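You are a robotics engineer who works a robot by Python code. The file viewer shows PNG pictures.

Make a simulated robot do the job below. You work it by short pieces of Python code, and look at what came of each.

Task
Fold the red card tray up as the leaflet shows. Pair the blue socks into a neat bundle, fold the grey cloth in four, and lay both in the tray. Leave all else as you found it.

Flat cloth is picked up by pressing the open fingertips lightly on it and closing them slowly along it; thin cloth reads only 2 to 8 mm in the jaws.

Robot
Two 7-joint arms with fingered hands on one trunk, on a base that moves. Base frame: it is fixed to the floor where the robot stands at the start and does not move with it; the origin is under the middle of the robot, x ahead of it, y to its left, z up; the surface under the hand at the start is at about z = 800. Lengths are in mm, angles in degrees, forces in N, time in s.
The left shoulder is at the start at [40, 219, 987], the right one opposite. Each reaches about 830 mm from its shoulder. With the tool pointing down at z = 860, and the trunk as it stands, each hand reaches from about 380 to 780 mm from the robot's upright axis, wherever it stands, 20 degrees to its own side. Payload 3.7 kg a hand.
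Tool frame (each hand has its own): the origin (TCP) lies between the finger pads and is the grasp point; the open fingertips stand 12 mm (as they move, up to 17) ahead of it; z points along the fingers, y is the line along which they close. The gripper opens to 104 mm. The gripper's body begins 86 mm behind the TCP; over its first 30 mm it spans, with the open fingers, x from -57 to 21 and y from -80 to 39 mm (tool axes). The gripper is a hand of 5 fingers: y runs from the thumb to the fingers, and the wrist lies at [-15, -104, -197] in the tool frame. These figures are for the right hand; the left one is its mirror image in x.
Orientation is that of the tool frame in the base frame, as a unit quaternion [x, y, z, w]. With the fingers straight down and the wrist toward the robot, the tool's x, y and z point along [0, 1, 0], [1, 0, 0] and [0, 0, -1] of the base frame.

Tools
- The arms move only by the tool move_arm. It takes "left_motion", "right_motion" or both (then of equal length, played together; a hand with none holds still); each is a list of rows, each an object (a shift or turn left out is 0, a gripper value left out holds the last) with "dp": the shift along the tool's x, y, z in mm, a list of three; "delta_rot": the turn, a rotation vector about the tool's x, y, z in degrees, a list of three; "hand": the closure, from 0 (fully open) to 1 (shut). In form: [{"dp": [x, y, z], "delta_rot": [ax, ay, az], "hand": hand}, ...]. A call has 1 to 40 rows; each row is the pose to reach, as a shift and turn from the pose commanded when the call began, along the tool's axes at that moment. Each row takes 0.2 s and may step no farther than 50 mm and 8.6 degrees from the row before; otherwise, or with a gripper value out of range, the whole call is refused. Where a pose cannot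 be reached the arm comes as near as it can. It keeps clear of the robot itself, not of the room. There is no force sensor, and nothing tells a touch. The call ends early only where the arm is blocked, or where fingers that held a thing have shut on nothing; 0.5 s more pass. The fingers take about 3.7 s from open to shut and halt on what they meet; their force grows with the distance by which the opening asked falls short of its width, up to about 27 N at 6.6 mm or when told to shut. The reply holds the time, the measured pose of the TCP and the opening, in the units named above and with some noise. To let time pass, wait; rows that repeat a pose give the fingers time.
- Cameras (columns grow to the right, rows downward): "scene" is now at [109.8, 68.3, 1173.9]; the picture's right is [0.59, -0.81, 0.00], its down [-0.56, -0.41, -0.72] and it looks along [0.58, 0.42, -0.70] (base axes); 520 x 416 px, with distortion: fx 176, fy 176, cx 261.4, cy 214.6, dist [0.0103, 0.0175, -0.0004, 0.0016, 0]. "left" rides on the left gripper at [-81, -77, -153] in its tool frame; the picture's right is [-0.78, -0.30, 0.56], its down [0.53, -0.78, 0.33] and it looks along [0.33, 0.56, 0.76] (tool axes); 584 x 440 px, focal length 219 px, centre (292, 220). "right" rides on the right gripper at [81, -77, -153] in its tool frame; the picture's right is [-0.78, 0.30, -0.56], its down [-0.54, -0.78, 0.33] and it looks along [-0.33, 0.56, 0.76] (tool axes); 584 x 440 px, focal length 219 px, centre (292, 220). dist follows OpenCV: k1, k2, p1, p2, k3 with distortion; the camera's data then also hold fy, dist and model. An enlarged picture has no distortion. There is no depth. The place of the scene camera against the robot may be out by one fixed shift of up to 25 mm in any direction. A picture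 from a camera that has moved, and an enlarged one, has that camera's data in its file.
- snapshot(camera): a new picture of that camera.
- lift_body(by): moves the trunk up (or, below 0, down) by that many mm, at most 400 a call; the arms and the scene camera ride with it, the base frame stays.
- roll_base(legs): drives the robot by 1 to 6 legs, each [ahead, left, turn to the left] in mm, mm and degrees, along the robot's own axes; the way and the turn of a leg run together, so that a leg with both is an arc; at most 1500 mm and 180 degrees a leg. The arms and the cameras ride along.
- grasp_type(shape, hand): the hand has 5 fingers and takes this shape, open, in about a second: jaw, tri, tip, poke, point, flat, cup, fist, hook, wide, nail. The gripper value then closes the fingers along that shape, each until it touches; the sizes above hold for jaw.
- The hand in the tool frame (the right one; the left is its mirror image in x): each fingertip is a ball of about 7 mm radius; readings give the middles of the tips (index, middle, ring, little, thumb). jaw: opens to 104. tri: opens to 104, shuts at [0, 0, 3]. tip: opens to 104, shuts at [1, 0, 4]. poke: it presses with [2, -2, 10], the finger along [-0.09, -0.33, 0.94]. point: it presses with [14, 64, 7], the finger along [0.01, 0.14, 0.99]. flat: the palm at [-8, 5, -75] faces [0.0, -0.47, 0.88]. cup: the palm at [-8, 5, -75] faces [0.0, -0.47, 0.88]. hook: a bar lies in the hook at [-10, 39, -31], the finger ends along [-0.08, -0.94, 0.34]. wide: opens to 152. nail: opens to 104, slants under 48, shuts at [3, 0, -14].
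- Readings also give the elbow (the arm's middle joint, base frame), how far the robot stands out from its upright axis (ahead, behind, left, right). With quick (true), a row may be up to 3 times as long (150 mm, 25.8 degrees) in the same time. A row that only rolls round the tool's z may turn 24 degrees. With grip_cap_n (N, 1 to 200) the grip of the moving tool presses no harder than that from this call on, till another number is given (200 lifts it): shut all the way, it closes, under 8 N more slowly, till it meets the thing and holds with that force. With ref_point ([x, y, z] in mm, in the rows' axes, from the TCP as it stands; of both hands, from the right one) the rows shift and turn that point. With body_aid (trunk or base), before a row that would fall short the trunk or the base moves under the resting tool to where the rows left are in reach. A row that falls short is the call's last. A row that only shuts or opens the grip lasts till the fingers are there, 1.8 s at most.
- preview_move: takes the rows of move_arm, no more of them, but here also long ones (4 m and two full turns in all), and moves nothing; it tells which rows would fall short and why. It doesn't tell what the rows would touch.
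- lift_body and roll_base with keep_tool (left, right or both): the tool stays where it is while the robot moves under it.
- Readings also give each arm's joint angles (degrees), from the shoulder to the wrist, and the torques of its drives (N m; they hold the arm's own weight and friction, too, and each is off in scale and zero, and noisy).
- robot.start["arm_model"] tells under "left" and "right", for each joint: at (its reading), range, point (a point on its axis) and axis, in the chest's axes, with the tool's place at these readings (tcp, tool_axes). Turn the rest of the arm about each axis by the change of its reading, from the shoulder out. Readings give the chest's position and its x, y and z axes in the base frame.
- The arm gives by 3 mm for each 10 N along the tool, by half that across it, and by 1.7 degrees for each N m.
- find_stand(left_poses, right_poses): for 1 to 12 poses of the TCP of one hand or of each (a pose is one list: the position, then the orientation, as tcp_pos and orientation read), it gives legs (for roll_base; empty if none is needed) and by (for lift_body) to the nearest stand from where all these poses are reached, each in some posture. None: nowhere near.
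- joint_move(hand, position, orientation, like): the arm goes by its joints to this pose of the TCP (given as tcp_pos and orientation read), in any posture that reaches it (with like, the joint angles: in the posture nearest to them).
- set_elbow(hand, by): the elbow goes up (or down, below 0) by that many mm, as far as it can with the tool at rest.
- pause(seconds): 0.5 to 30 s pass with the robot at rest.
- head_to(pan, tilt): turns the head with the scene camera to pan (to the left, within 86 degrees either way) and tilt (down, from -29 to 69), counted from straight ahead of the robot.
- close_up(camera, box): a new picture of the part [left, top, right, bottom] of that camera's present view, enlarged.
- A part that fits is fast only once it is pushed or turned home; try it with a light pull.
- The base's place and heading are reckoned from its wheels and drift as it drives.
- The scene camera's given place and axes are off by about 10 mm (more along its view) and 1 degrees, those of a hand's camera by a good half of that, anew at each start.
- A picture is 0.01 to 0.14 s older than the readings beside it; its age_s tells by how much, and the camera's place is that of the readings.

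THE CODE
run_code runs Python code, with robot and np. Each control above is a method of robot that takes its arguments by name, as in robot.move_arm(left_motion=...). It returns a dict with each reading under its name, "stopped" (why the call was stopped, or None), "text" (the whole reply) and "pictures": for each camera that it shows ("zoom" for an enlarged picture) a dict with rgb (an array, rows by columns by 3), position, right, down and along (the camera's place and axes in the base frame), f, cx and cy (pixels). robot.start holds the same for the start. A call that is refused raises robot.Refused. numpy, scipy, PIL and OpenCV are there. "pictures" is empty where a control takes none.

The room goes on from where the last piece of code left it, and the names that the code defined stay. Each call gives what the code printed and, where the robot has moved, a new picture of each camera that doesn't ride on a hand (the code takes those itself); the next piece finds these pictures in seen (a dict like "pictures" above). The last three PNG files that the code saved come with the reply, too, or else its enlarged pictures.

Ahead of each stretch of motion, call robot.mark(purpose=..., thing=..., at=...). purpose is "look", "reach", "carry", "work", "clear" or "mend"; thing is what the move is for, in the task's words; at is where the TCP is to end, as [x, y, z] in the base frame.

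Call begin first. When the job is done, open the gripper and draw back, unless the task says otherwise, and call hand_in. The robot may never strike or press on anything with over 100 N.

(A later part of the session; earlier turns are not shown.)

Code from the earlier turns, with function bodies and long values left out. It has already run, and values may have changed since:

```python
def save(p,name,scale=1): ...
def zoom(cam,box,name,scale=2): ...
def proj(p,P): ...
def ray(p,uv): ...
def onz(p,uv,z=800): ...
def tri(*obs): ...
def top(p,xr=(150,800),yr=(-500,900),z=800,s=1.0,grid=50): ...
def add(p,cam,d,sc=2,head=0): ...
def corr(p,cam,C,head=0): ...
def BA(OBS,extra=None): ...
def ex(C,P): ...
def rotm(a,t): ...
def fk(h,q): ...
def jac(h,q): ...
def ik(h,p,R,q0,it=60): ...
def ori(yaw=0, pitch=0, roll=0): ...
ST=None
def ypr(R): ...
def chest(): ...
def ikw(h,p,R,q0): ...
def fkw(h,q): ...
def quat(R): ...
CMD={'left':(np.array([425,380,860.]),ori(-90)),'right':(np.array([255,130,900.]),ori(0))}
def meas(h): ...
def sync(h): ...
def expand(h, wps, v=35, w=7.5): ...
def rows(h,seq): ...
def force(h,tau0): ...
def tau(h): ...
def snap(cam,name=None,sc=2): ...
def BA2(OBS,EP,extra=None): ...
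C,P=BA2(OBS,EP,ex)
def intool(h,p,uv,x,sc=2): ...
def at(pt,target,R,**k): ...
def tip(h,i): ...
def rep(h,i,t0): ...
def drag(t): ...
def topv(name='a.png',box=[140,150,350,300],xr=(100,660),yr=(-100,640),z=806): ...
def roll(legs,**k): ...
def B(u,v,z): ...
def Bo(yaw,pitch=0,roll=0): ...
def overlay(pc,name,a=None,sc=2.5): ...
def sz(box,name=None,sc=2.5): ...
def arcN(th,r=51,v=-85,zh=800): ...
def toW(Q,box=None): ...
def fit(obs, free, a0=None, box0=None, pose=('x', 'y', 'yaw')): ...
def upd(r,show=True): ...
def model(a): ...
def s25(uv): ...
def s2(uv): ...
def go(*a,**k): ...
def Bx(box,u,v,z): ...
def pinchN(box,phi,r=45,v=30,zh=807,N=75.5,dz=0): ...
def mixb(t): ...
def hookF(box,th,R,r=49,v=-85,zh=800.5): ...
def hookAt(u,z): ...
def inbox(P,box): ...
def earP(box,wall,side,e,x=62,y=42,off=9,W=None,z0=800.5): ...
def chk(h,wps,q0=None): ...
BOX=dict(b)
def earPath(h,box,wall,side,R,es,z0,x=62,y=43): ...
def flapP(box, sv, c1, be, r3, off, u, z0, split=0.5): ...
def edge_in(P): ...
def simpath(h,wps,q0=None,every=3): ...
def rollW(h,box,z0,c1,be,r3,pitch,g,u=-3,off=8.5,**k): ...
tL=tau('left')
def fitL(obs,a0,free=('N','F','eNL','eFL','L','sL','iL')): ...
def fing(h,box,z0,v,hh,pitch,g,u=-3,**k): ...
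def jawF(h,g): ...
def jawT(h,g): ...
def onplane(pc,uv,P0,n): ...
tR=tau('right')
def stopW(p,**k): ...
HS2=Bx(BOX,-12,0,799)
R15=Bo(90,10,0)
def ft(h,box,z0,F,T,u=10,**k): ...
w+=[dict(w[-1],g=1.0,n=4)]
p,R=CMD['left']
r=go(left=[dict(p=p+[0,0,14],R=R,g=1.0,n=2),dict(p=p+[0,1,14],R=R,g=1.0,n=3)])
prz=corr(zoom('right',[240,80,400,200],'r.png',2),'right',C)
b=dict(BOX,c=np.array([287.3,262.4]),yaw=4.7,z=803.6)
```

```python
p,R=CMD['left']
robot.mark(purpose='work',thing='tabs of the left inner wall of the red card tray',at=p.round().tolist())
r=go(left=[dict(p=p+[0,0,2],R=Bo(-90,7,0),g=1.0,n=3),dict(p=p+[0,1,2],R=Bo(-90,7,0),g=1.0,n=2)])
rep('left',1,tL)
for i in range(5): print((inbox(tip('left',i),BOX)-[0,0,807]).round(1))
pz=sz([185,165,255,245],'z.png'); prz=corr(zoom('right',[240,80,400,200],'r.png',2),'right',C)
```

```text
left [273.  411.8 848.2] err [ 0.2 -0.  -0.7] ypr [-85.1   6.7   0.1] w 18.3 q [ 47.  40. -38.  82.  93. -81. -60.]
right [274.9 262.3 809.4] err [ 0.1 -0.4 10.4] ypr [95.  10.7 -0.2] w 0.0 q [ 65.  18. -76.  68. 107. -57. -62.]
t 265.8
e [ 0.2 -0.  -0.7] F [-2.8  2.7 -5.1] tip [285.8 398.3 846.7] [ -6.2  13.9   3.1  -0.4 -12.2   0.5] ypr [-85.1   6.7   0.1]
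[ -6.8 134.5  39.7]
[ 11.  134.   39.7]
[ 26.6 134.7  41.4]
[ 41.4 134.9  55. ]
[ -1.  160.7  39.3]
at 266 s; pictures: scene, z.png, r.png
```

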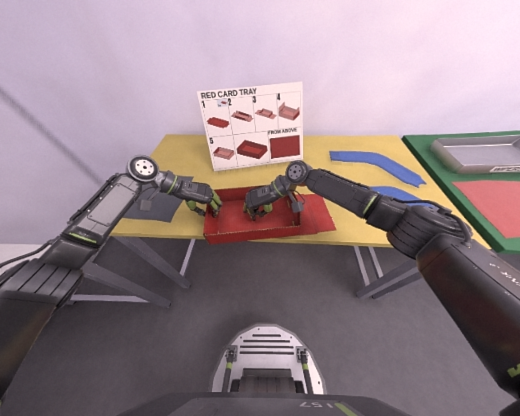

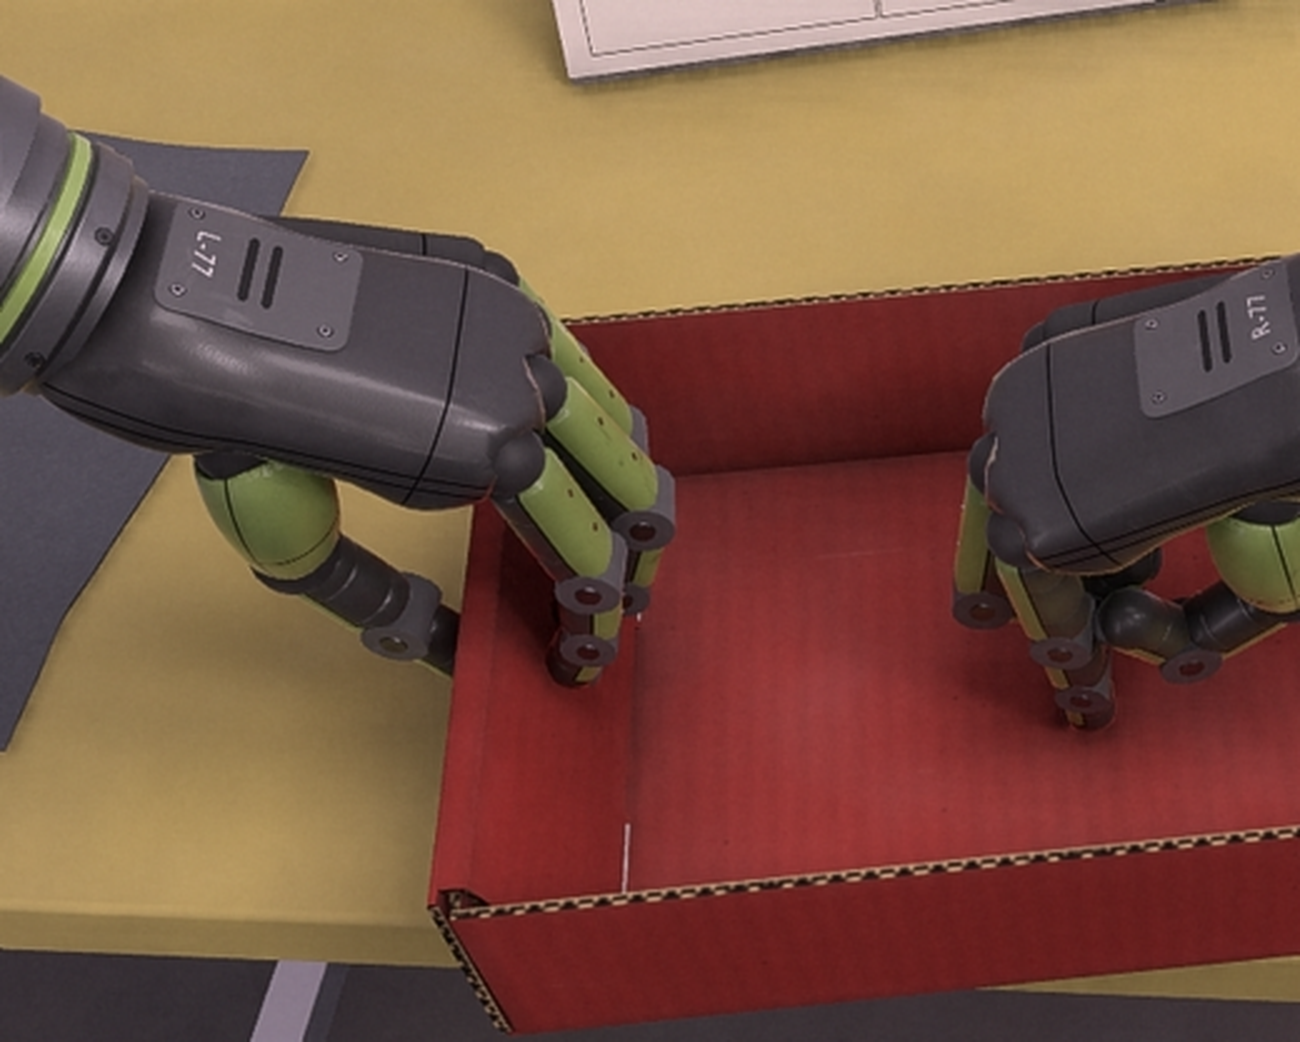

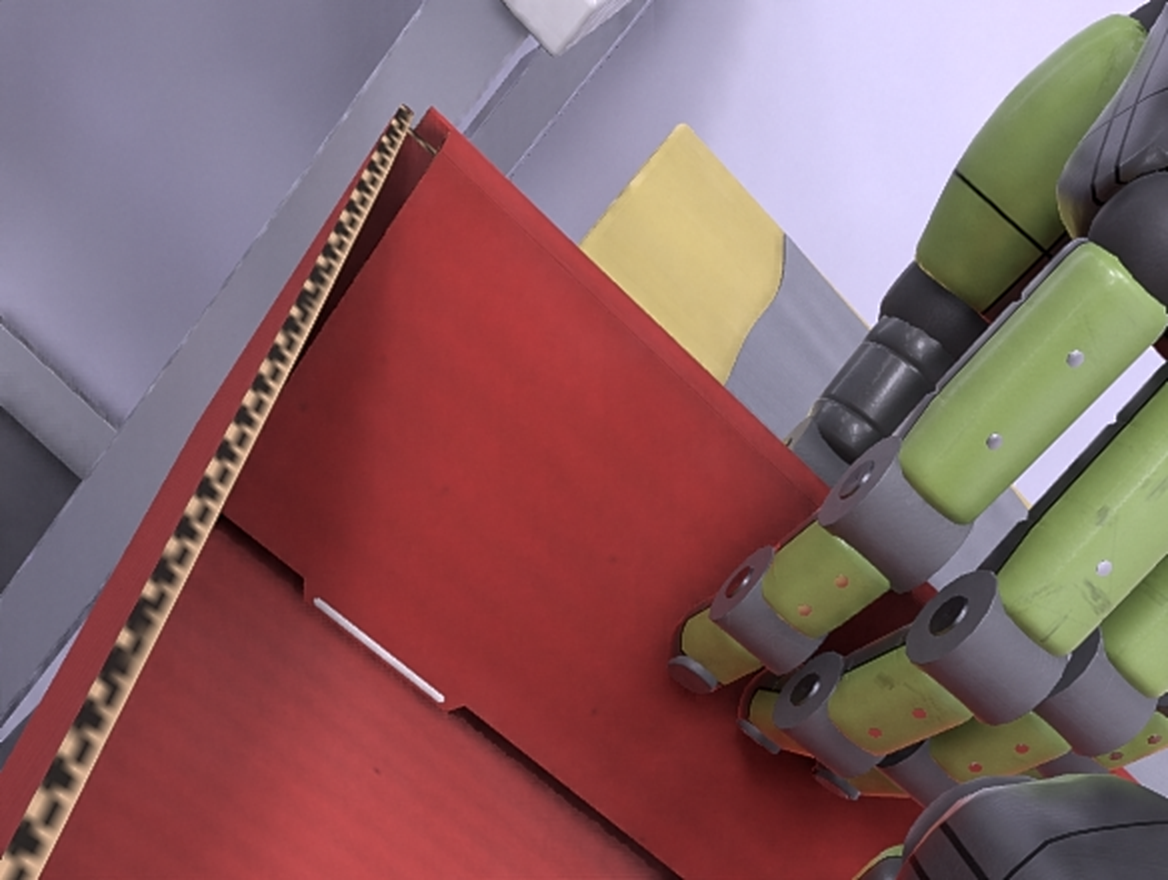

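```python
w=[ft('left',BOX,807,F,T,n=n) for F,T,n in(((118,38),(161,38),4),((101,32),(161,34),4),((108,25),(160.5,32),2),((117,20),(160,30),2),((128,17),(160,27),3),((136,16),(160,24),2))]
w[-1]['g']=1.0; w+=[dict(w[-1],g=1.0,n=3)]
robot.mark(purpose='mend',thing='left inner wall of the red card tray',at=w[-1]['p'].round().tolist())
r=go(left=w,grip_cap_n=200)
rep('left',1,tL)
for i in range(5): print((inbox(tip('left',i),BOX)-[0,0,807]).round(1))
print([l for l in r['text'].split('\n') if ':' not in l or 'click' in l.lower()])
pz=sz([185,165,255,245],'z.png'); prz=corr(zoom('right',[240,80,400,200],'r.png',2),'right',C)
```

```text
g 0.75 pitch 0 T [159.  40.]
g 0.59 pitch -2 T [159.  35.]
g 0.66 pitch -8 T [159.  33.]
g 0.74 pitch -13 T [158.  31.]
g 0.85 pitch -17 T [158.  28.]
g 0.93 pitch -18 T [158.  25.]
left [274.  406.9 841.1] err [ 1.2 -2.  10.6] ypr [-84.7 -17.3   0.3] w 24.9 q [ 57.  34. -51.  84.  75. -90. -46.]
right [275.3 261.2 809.7] err [ 0.5 -1.5 10.7] ypr [94.9 10.7 -0.5] w 0.0 q [ 65.  18. -76.  67. 107. -57. -62.]
t 270.0
e [ 1.2 -2.  10.6] F [-4.4  2.7 15.3] tip [286.6 392.8 834.8] [ -5.3  16.    2.1   0.2 -16.2   2.2] ypr [-84.7 -17.3   0.3]
[ -5.3 129.   27.3]
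[ 11.2 128.5  27.8]
[ 28.2 124.8  27.6]
[ 43.3 119.3  38.9]
[  0.1 159.8  36.8]
[]
at 270 s; pictures: scene, z.png, r.png
```

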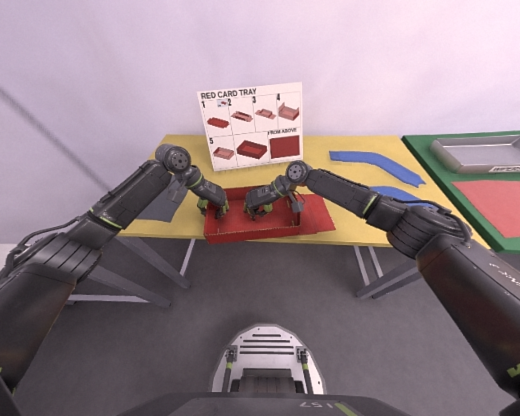

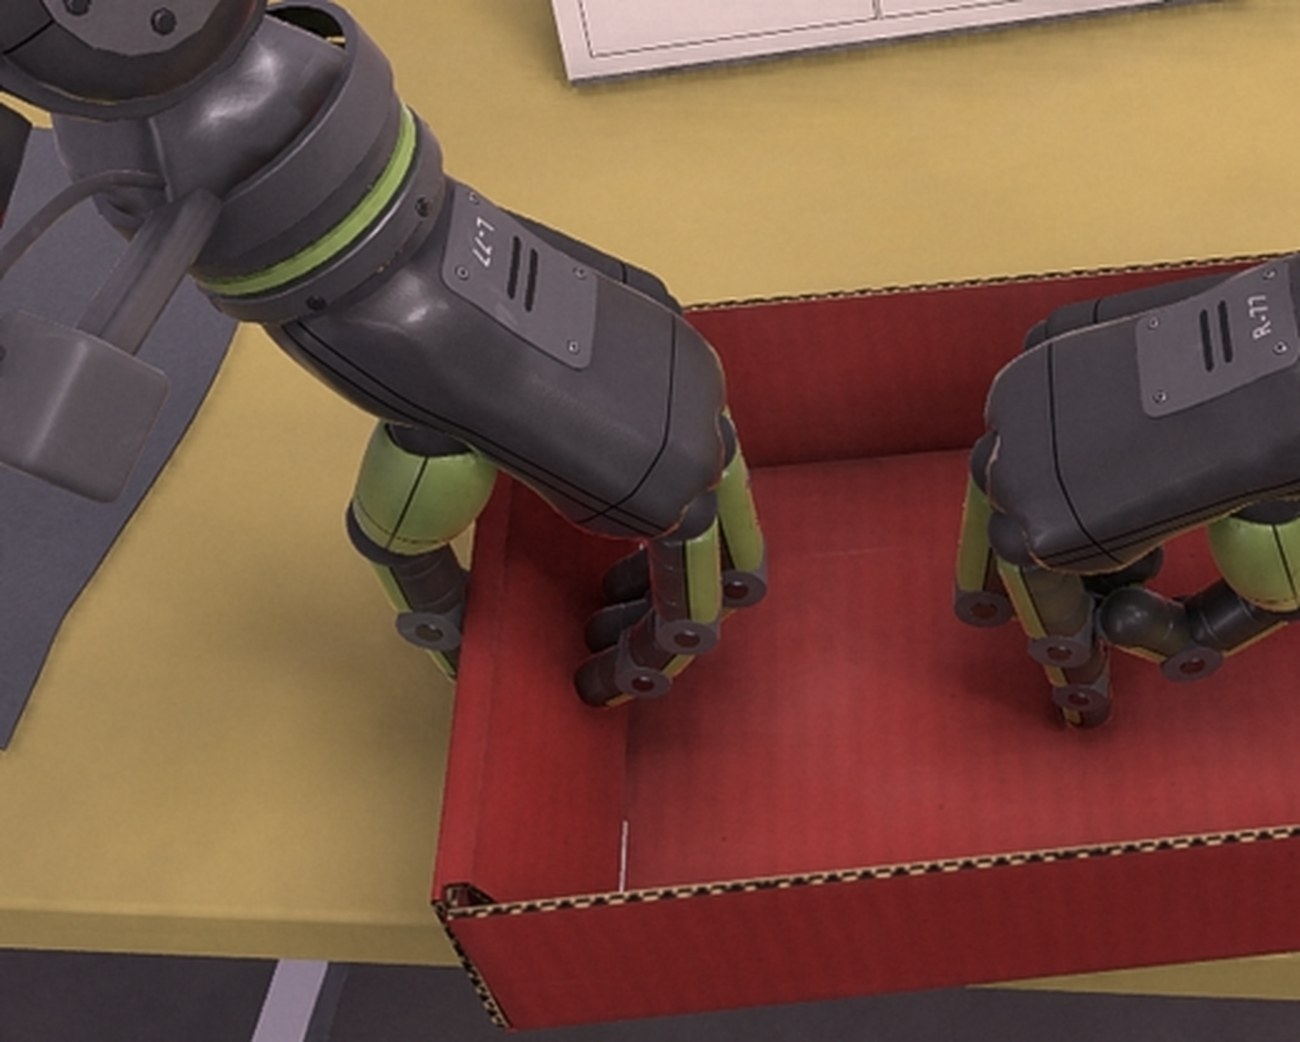

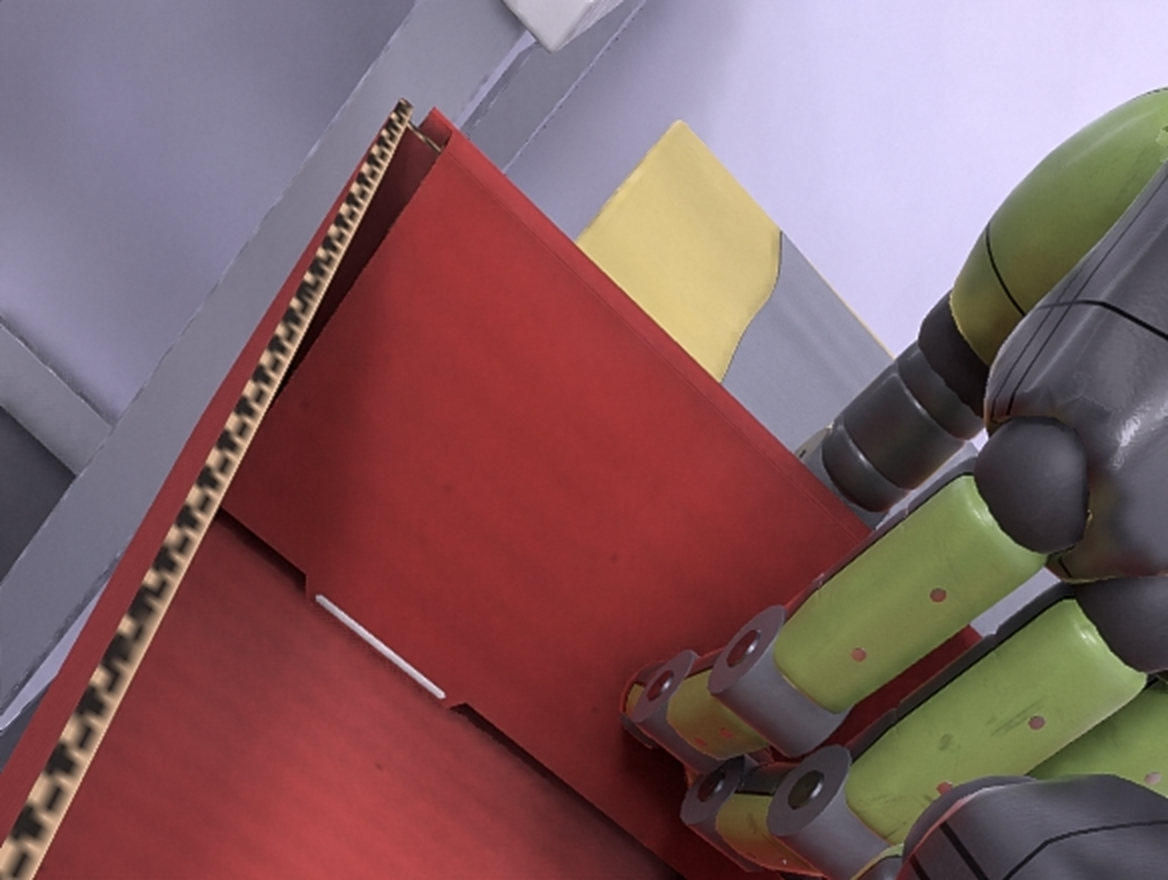

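```python
p,R=CMD['left']; p1=p+[0.5,0,12]
robot.mark(purpose='work',thing='tabs of the left inner wall of the red card tray',at=p1.round().tolist())
r=go(left=[dict(p=p1,R=R,g=0.7,gnow=True,n=3)])
print(ST['left_fingertips'])
r=go(left=[dict(p=p1,R=R,g=1.0,gnow=True,n=2)])
print(ST['left_fingertips'])
rep('left',1,tL)
for i in range(5): print((inbox(tip('left',i),BOX)-[0,0,807]).round(1))
print([l for l in r['text'].split('\n') if ':' not in l or 'click' in l.lower()])
pz=sz([185,165,255,245],'z.png'); prz=corr(zoom('right',[240,80,400,200],'r.png',2),'right',C)
```

```text
left [273.3 408.9 843.3] err [-0.  -0.   0.8] ypr [-85.  -18.4   0.1] w 28.5 q [ 57.  34. -51.  84.  74. -91. -46.]
right [275.5 261.7 809.7] err [ 0.7 -1.  10.7] ypr [94.9 10.8 -0.3] w 0.0 q [ 65.  18. -76.  68. 107. -57. -62.]
t 271.8
[[-5.9, 20.4, 3.6], [10.4, 20.3, 3.0], [27.3, 17.5, 1.5], [43.7, 20.0, -12.4], [-0.3, -18.8, 3.2]]
left [273.1 409.4 842.9] err [-0.2  0.5  0.4] ypr [-85.1 -18.2  -0. ] w 23.4 q [ 57.  34. -51.  84.  74. -91. -46.]
right [275.6 262.  809.6] err [ 0.8 -0.7 10.6] ypr [94.9 10.8 -0.5] w 0.0 q [ 65.  18. -76.  68. 107. -57. -62.]
t 272.7
[[-5.4, 17.7, 3.1], [11.0, 20.4, 4.5], [28.3, 16.2, 0.3], [43.6, 18.3, -12.4], [0.5, -16.0, 1.5]]
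e [-0.2  0.5  0.4] F [-4.5  3.1  2.5] tip [285.6 392.4 832.2] [ -5.4  17.7   3.1   0.5 -16.    1.5] ypr [-85.1 -18.2  -0. ]
[ -6.2 130.4  27.4]
[ 10.2 128.2  25.2]
[ 27.5 130.8  30.5]
[ 42.8 124.8  41.9]
[ -0.1 161.9  39.5]
[]
at 273 s; pictures: scene, z.png, r.png
```

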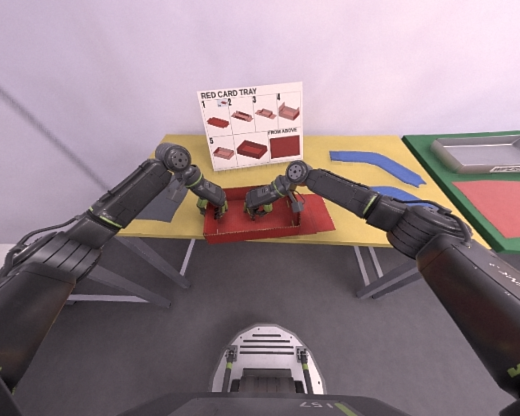

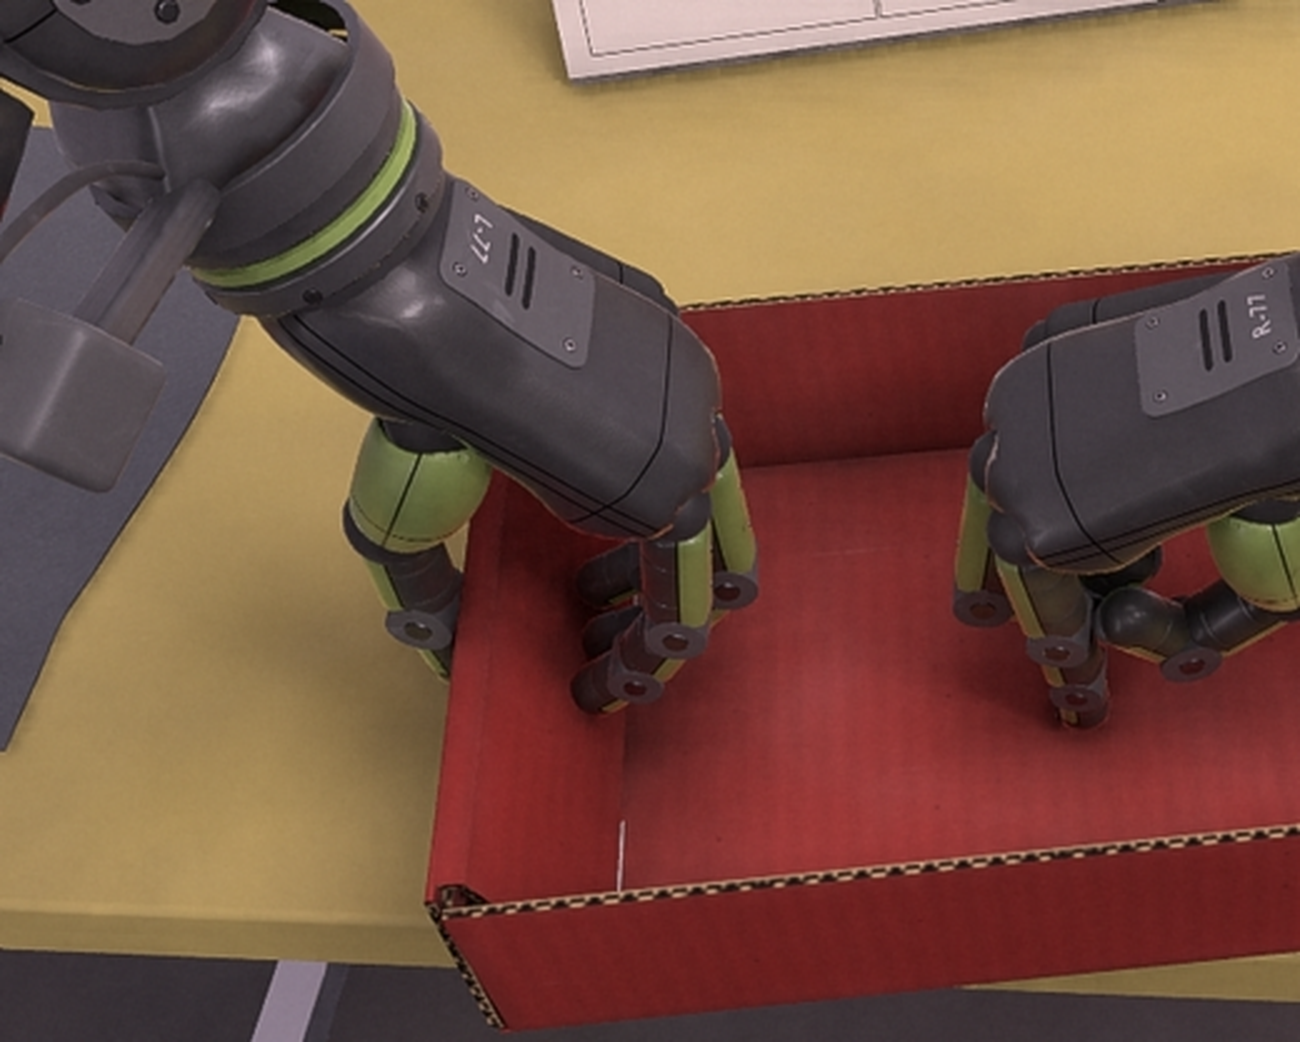

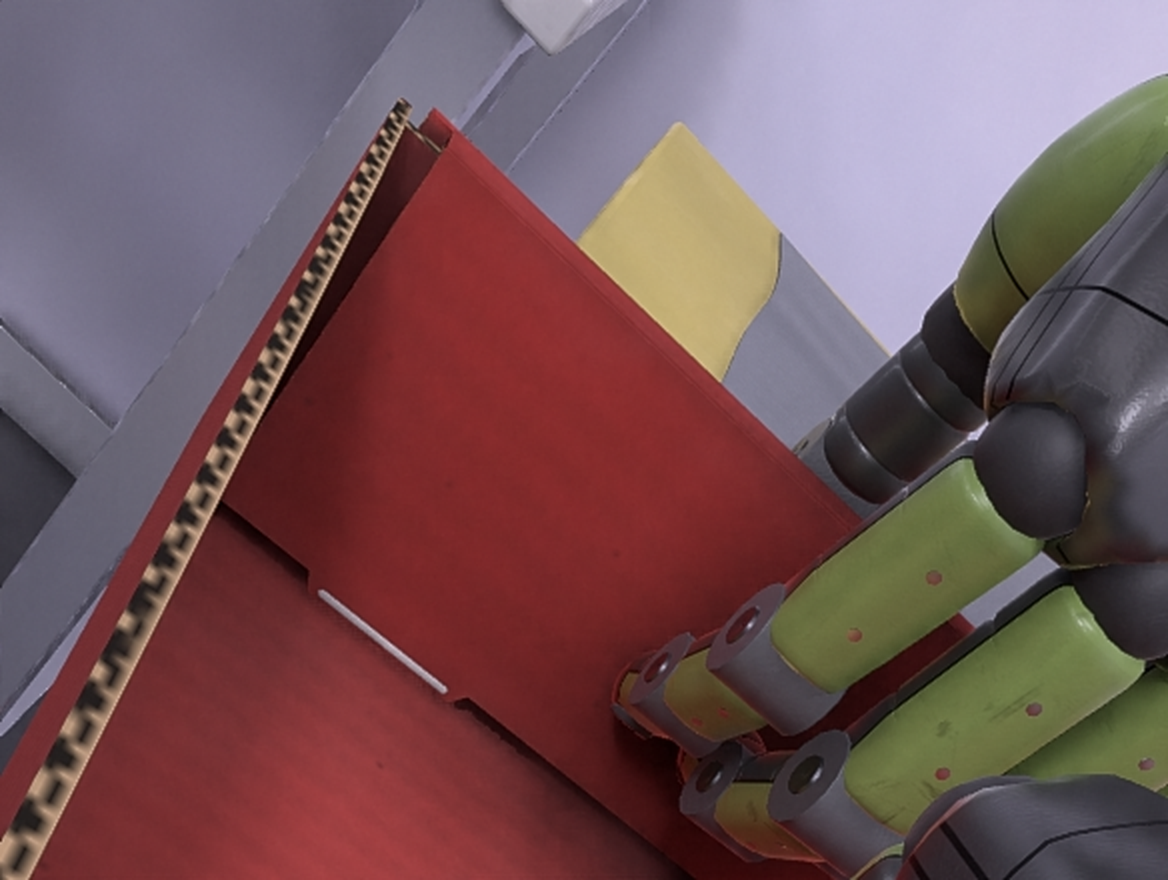

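```python
p,R=CMD['left']; ev=Bx(BOX,0,1,0)-Bx(BOX,0,0,0); eu=Bx(BOX,1,0,0)-Bx(BOX,0,0,0)
robot.mark(purpose='work',thing='tabs of the left inner wall of the red card tray',at=(p+13*ev+[0,0,3]).round().tolist())
r=go(left=[dict(p=p+13*ev+[0,0,3],R=R,g=1.0,n=4)],right=[dict(p=HS2-[0,0,3],R=R15,n=1)],grip_cap_n=200)
print(ST['left_fingertips'])
rep('left',1,tL); rep('right',0,tR)
for i in range(5): print((inbox(tip('left',i),BOX)-[0,0,807]).round(1))
print([l for l in r['text'].split('\n') if ':' not in l or 'click' in l.lower()])
pz=sz([185,165,255,245],'z.png'); prz=corr(zoom('right',[240,80,400,200],'r.png',2),'right',C)
```

```text
left [272.5 420.1 843.9] err [ 0.3 -1.8 -1.6] ypr [-85.4 -18.1   0. ] w 14.1 q [ 57.  36. -51.  84.  75. -91. -47.]
right [275.9 262.3 809.6] err [ 1.1 -0.4 13.6] ypr [94.9 11.1 -0.2] w 0.0 q [ 65.  18. -76.  67. 107. -57. -62.]
t 274.4
[[-5.9, 14.1, 3.4], [11.5, 13.4, 3.0], [26.9, 12.9, -1.2], [42.6, 13.2, -11.6], [0.2, -7.0, 0.3]]
e [ 0.3 -1.8 -1.6] F [-2.8 -1.1 -3.3] tip [284.9 409.3 836.9] [-5.9 14.1  3.4  0.2 -7.   0.3] ypr [-85.4 -18.1   0. ]
e [ 1.1 -0.4 13.6] F [-2.4 -4.6 23.6] tip [273.1 265.5 806.2] [  2.5   2.7   4.    6.5  -3.9 -41.4] ypr [94.9 11.1 -0.2]
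[ -6.3 144.7  29.3]
[ 11.1 145.1  29.9]
[ 26.4 144.1  34.1]
[ 42.1 140.5  43.9]
[ -0.1 163.7  38.8]
[]
at 274 s; pictures: scene, z.png, r.png
```

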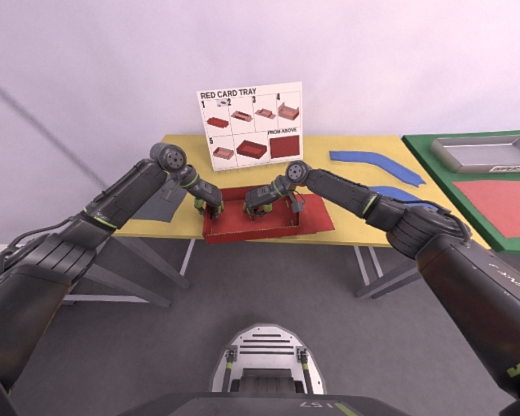

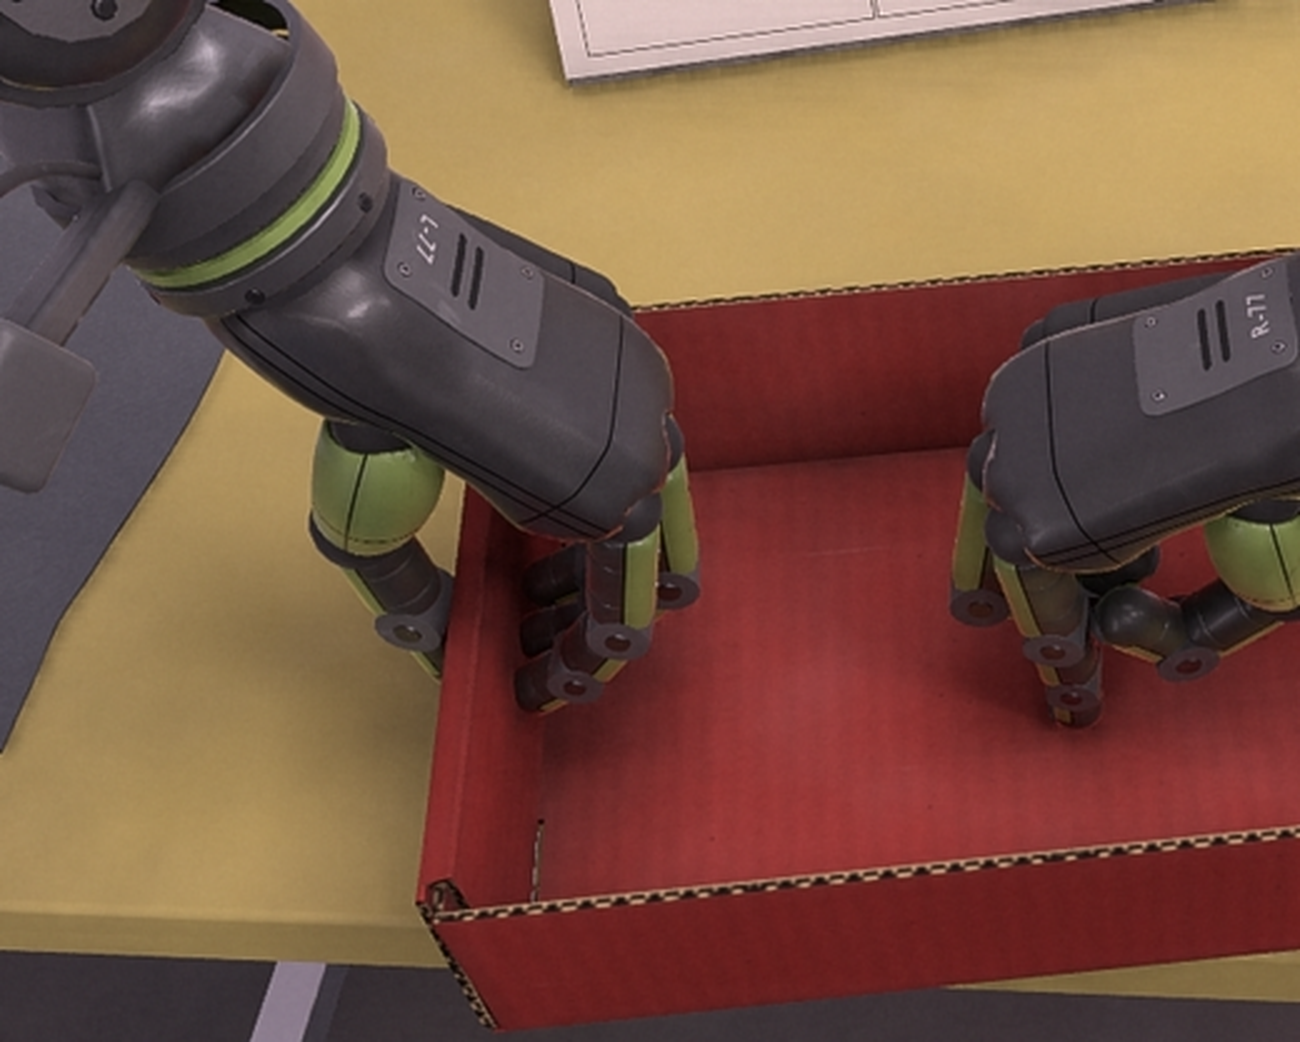

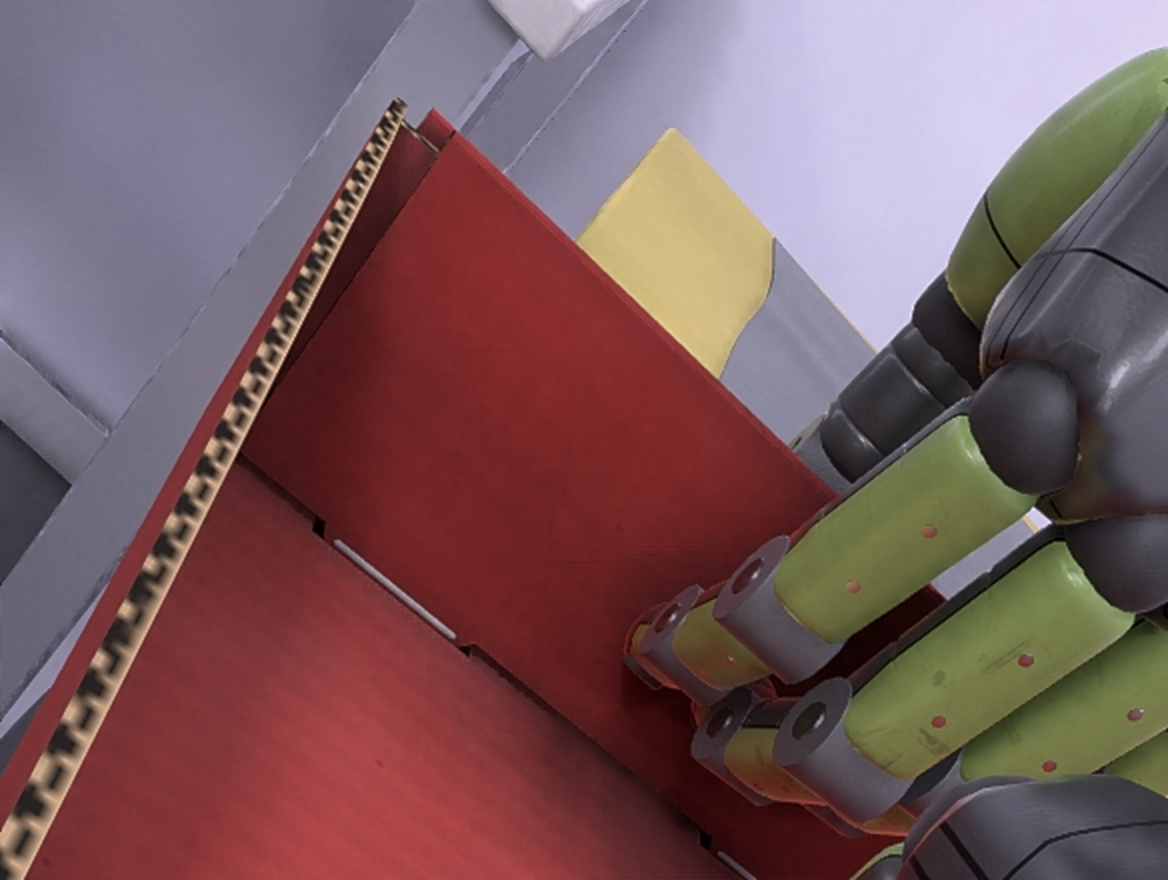

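```python
p,R=CMD['left']
robot.mark(purpose='work',thing='tabs of the left inner wall of the red card tray',at=(p-3*ev+[0,0,-15]).round().tolist())
r=go(left=[dict(p=p-3*ev+[0,0,-15],R=Bo(-90,-22,0),g=1.0,n=4)])
print(r['text'])
rep('left',1,tL)
for i in range(5): print((inbox(tip('left',i),BOX)-[0,0,807]).round(1))
pz=sz([185,165,255,245],'z.png'); prz=corr(zoom('right',[240,80,400,200],'r.png',2),'right',C); zoom('left',[280,120,480,270],'l.png',2)
```

```text
left [272.9 417.9 840.8] err [ 0.4 -1.  10.3] ypr [-84.7 -21.2   0.5] w 13.5 q [ 58.  34. -52.  84.  72. -92. -46.]
right [275.8 262.1 809.5] err [ 1.  -0.6 13.5] ypr [94.8 11.  -0.6] w 0.0 q [ 65.  18. -76.  67. 107. -57. -62.]
t 275.8
time_s: 275.8
left_tcp_pos: [272.9, 417.9, 840.8]
left_orientation: [0.982, 0.045, -0.004, -0.184]
left_width: 13.5
left_shape: jaw
left_fingertips: [[-6.2, 10.0, 1.7], [12.0, 10.2, 1.7], [27.6, 11.3, -1.3], [42.1, 11.8, -12.3], [-0.1, -10.1, 1.6]]
left_joint angles: [57.8, 34.1, -52.4, 83.8, 72.5, -92.1, -45.6]
left_joint torques: [7.84, 2.13, 1.14, -1.37, -0.53, 0.31, -0.11]
left_elbow: [48.0, 607.9, 1003.8]
right_tcp_pos: [275.8, 262.1, 809.5]
right_orientation: [-0.041, 0.995, 0.096, 0.001]
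right_width: 0.0
right_shape: poke
right_fingertips: [[2.5, 2.7, 4.0], [-8.7, -3.1, -47.5], [-25.2, -6.9, -54.7], [-36.9, -7.9, -62.2], [6.5, -3.9, -41.4]]
right_joint angles: [64.8, 18.0, -75.8, 67.0, 106.8, -56.9, -62.4]
right_joint torques: [5.78, -0.23, -1.87, 1.37, -1.29, -0.54, -0.12]
right_elbow: [88.0, -75.1, 1012.0]
left joints allow a turn about the tool's z of: [120.0, -110.0]
trunk travel left (down, up): [-375.0, 97.0]
robot x, y, heading: [-232.7, 223.9, -0.2]
stands out: [590.0, 360.0, 460.0, 380.0]
chest position: [-232.2, 225.0, 1137.7]
chest axes: [[1.0, -0.006, 0.0018], [0.006, 1.0, 0.0008], [-0.0018, -0.0008, 1.0]]
head pan, tilt: [-0.1, 52.0]
e [ 0.4 -1.  10.3] F [-5.   2.2 18.4] tip [285.7 410.1 835.6] [ -6.2  10.    1.7  -0.1 -10.1   1.6] ypr [-84.7 -21.2   0.5]
[ -6.3 146.   28.5]
[ 11.9 145.8  28.6]
[ 27.5 143.7  31.2]
[ 41.9 139.3  41.4]
[ -0.3 164.7  36. ]
at 276 s; pictures: scene, z.png, r.png, l.png
```

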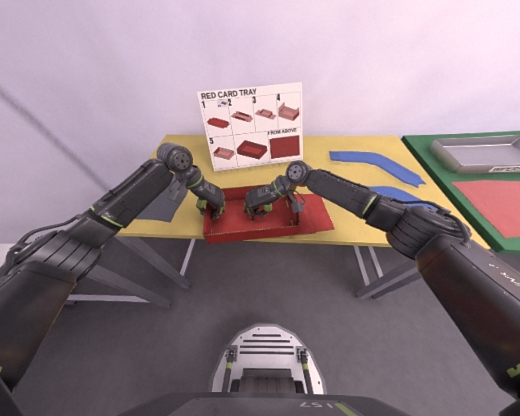

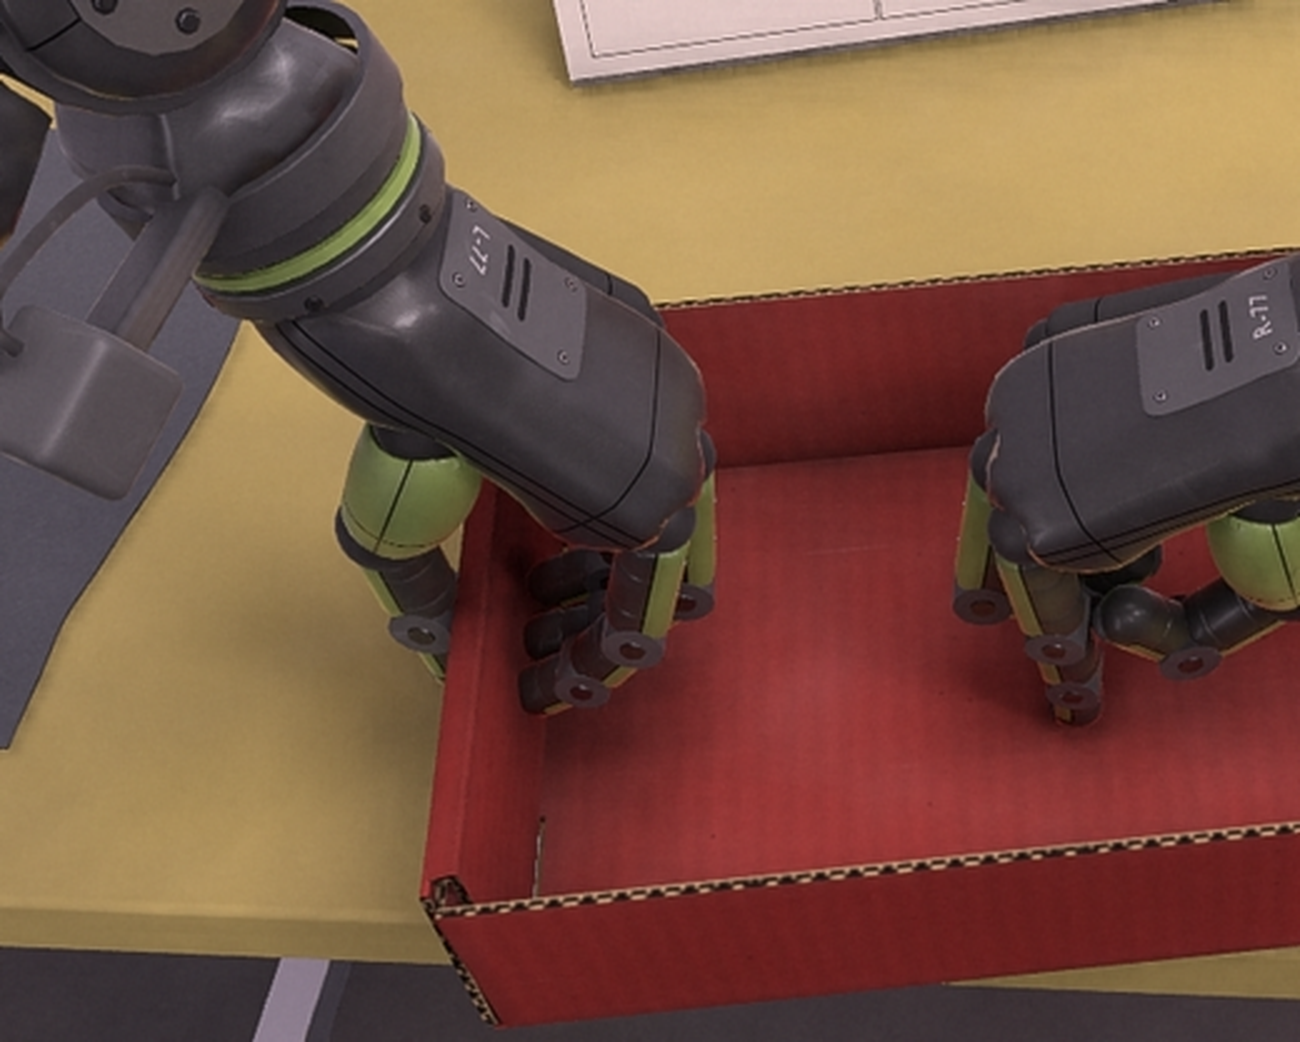

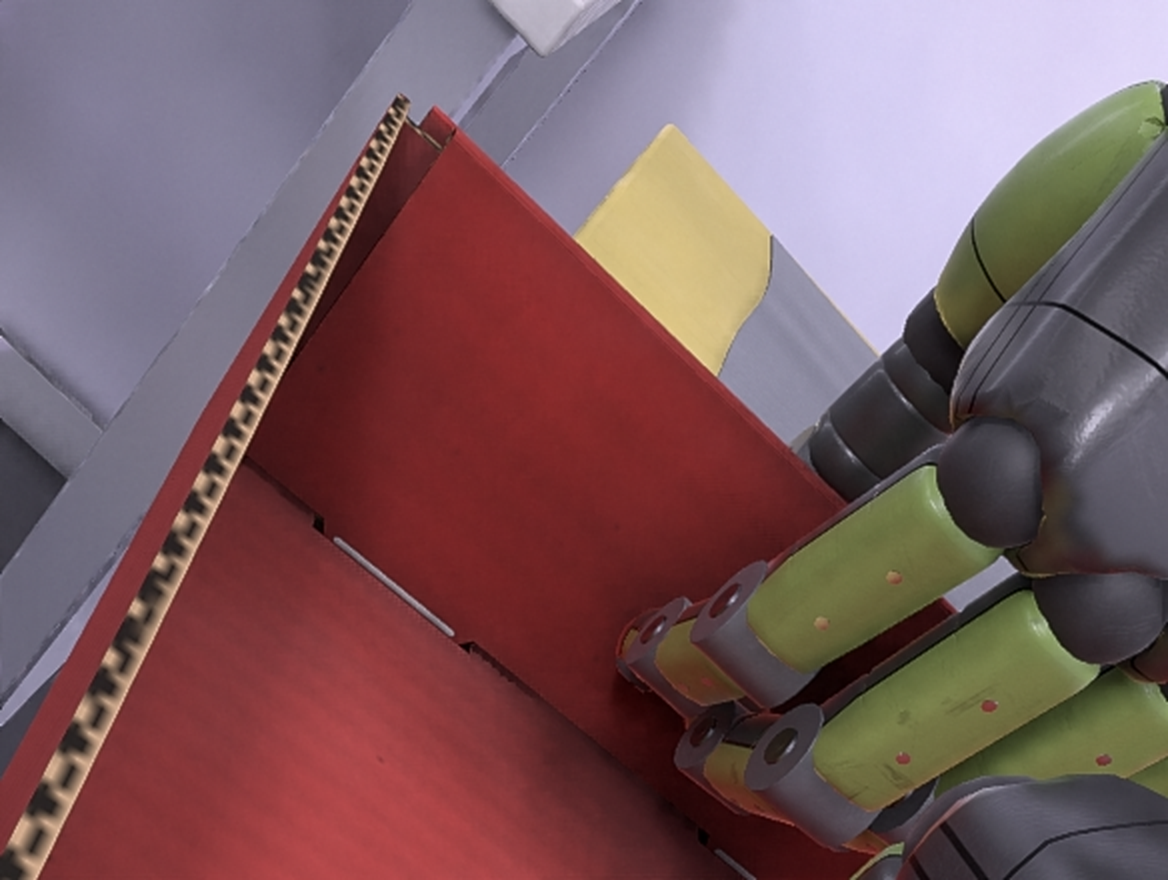

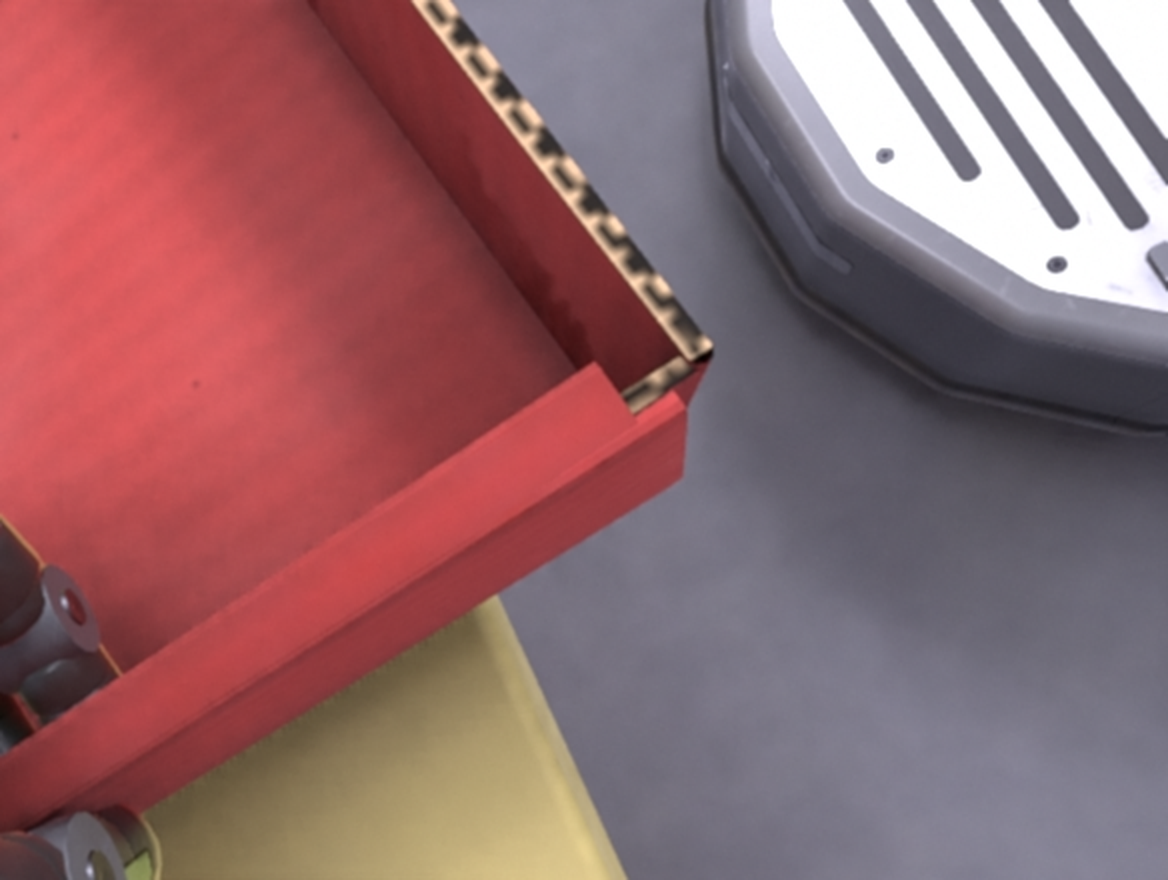

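```python
zoom('right',[272,135,317,177],'r.png',2); zoom('right',[315,180,360,214],'a.png',2); zoom('right',[280,85,320,115],'l.png',2)
```

```text
at 276 s; pictures: r.png, a.png, l.png
```

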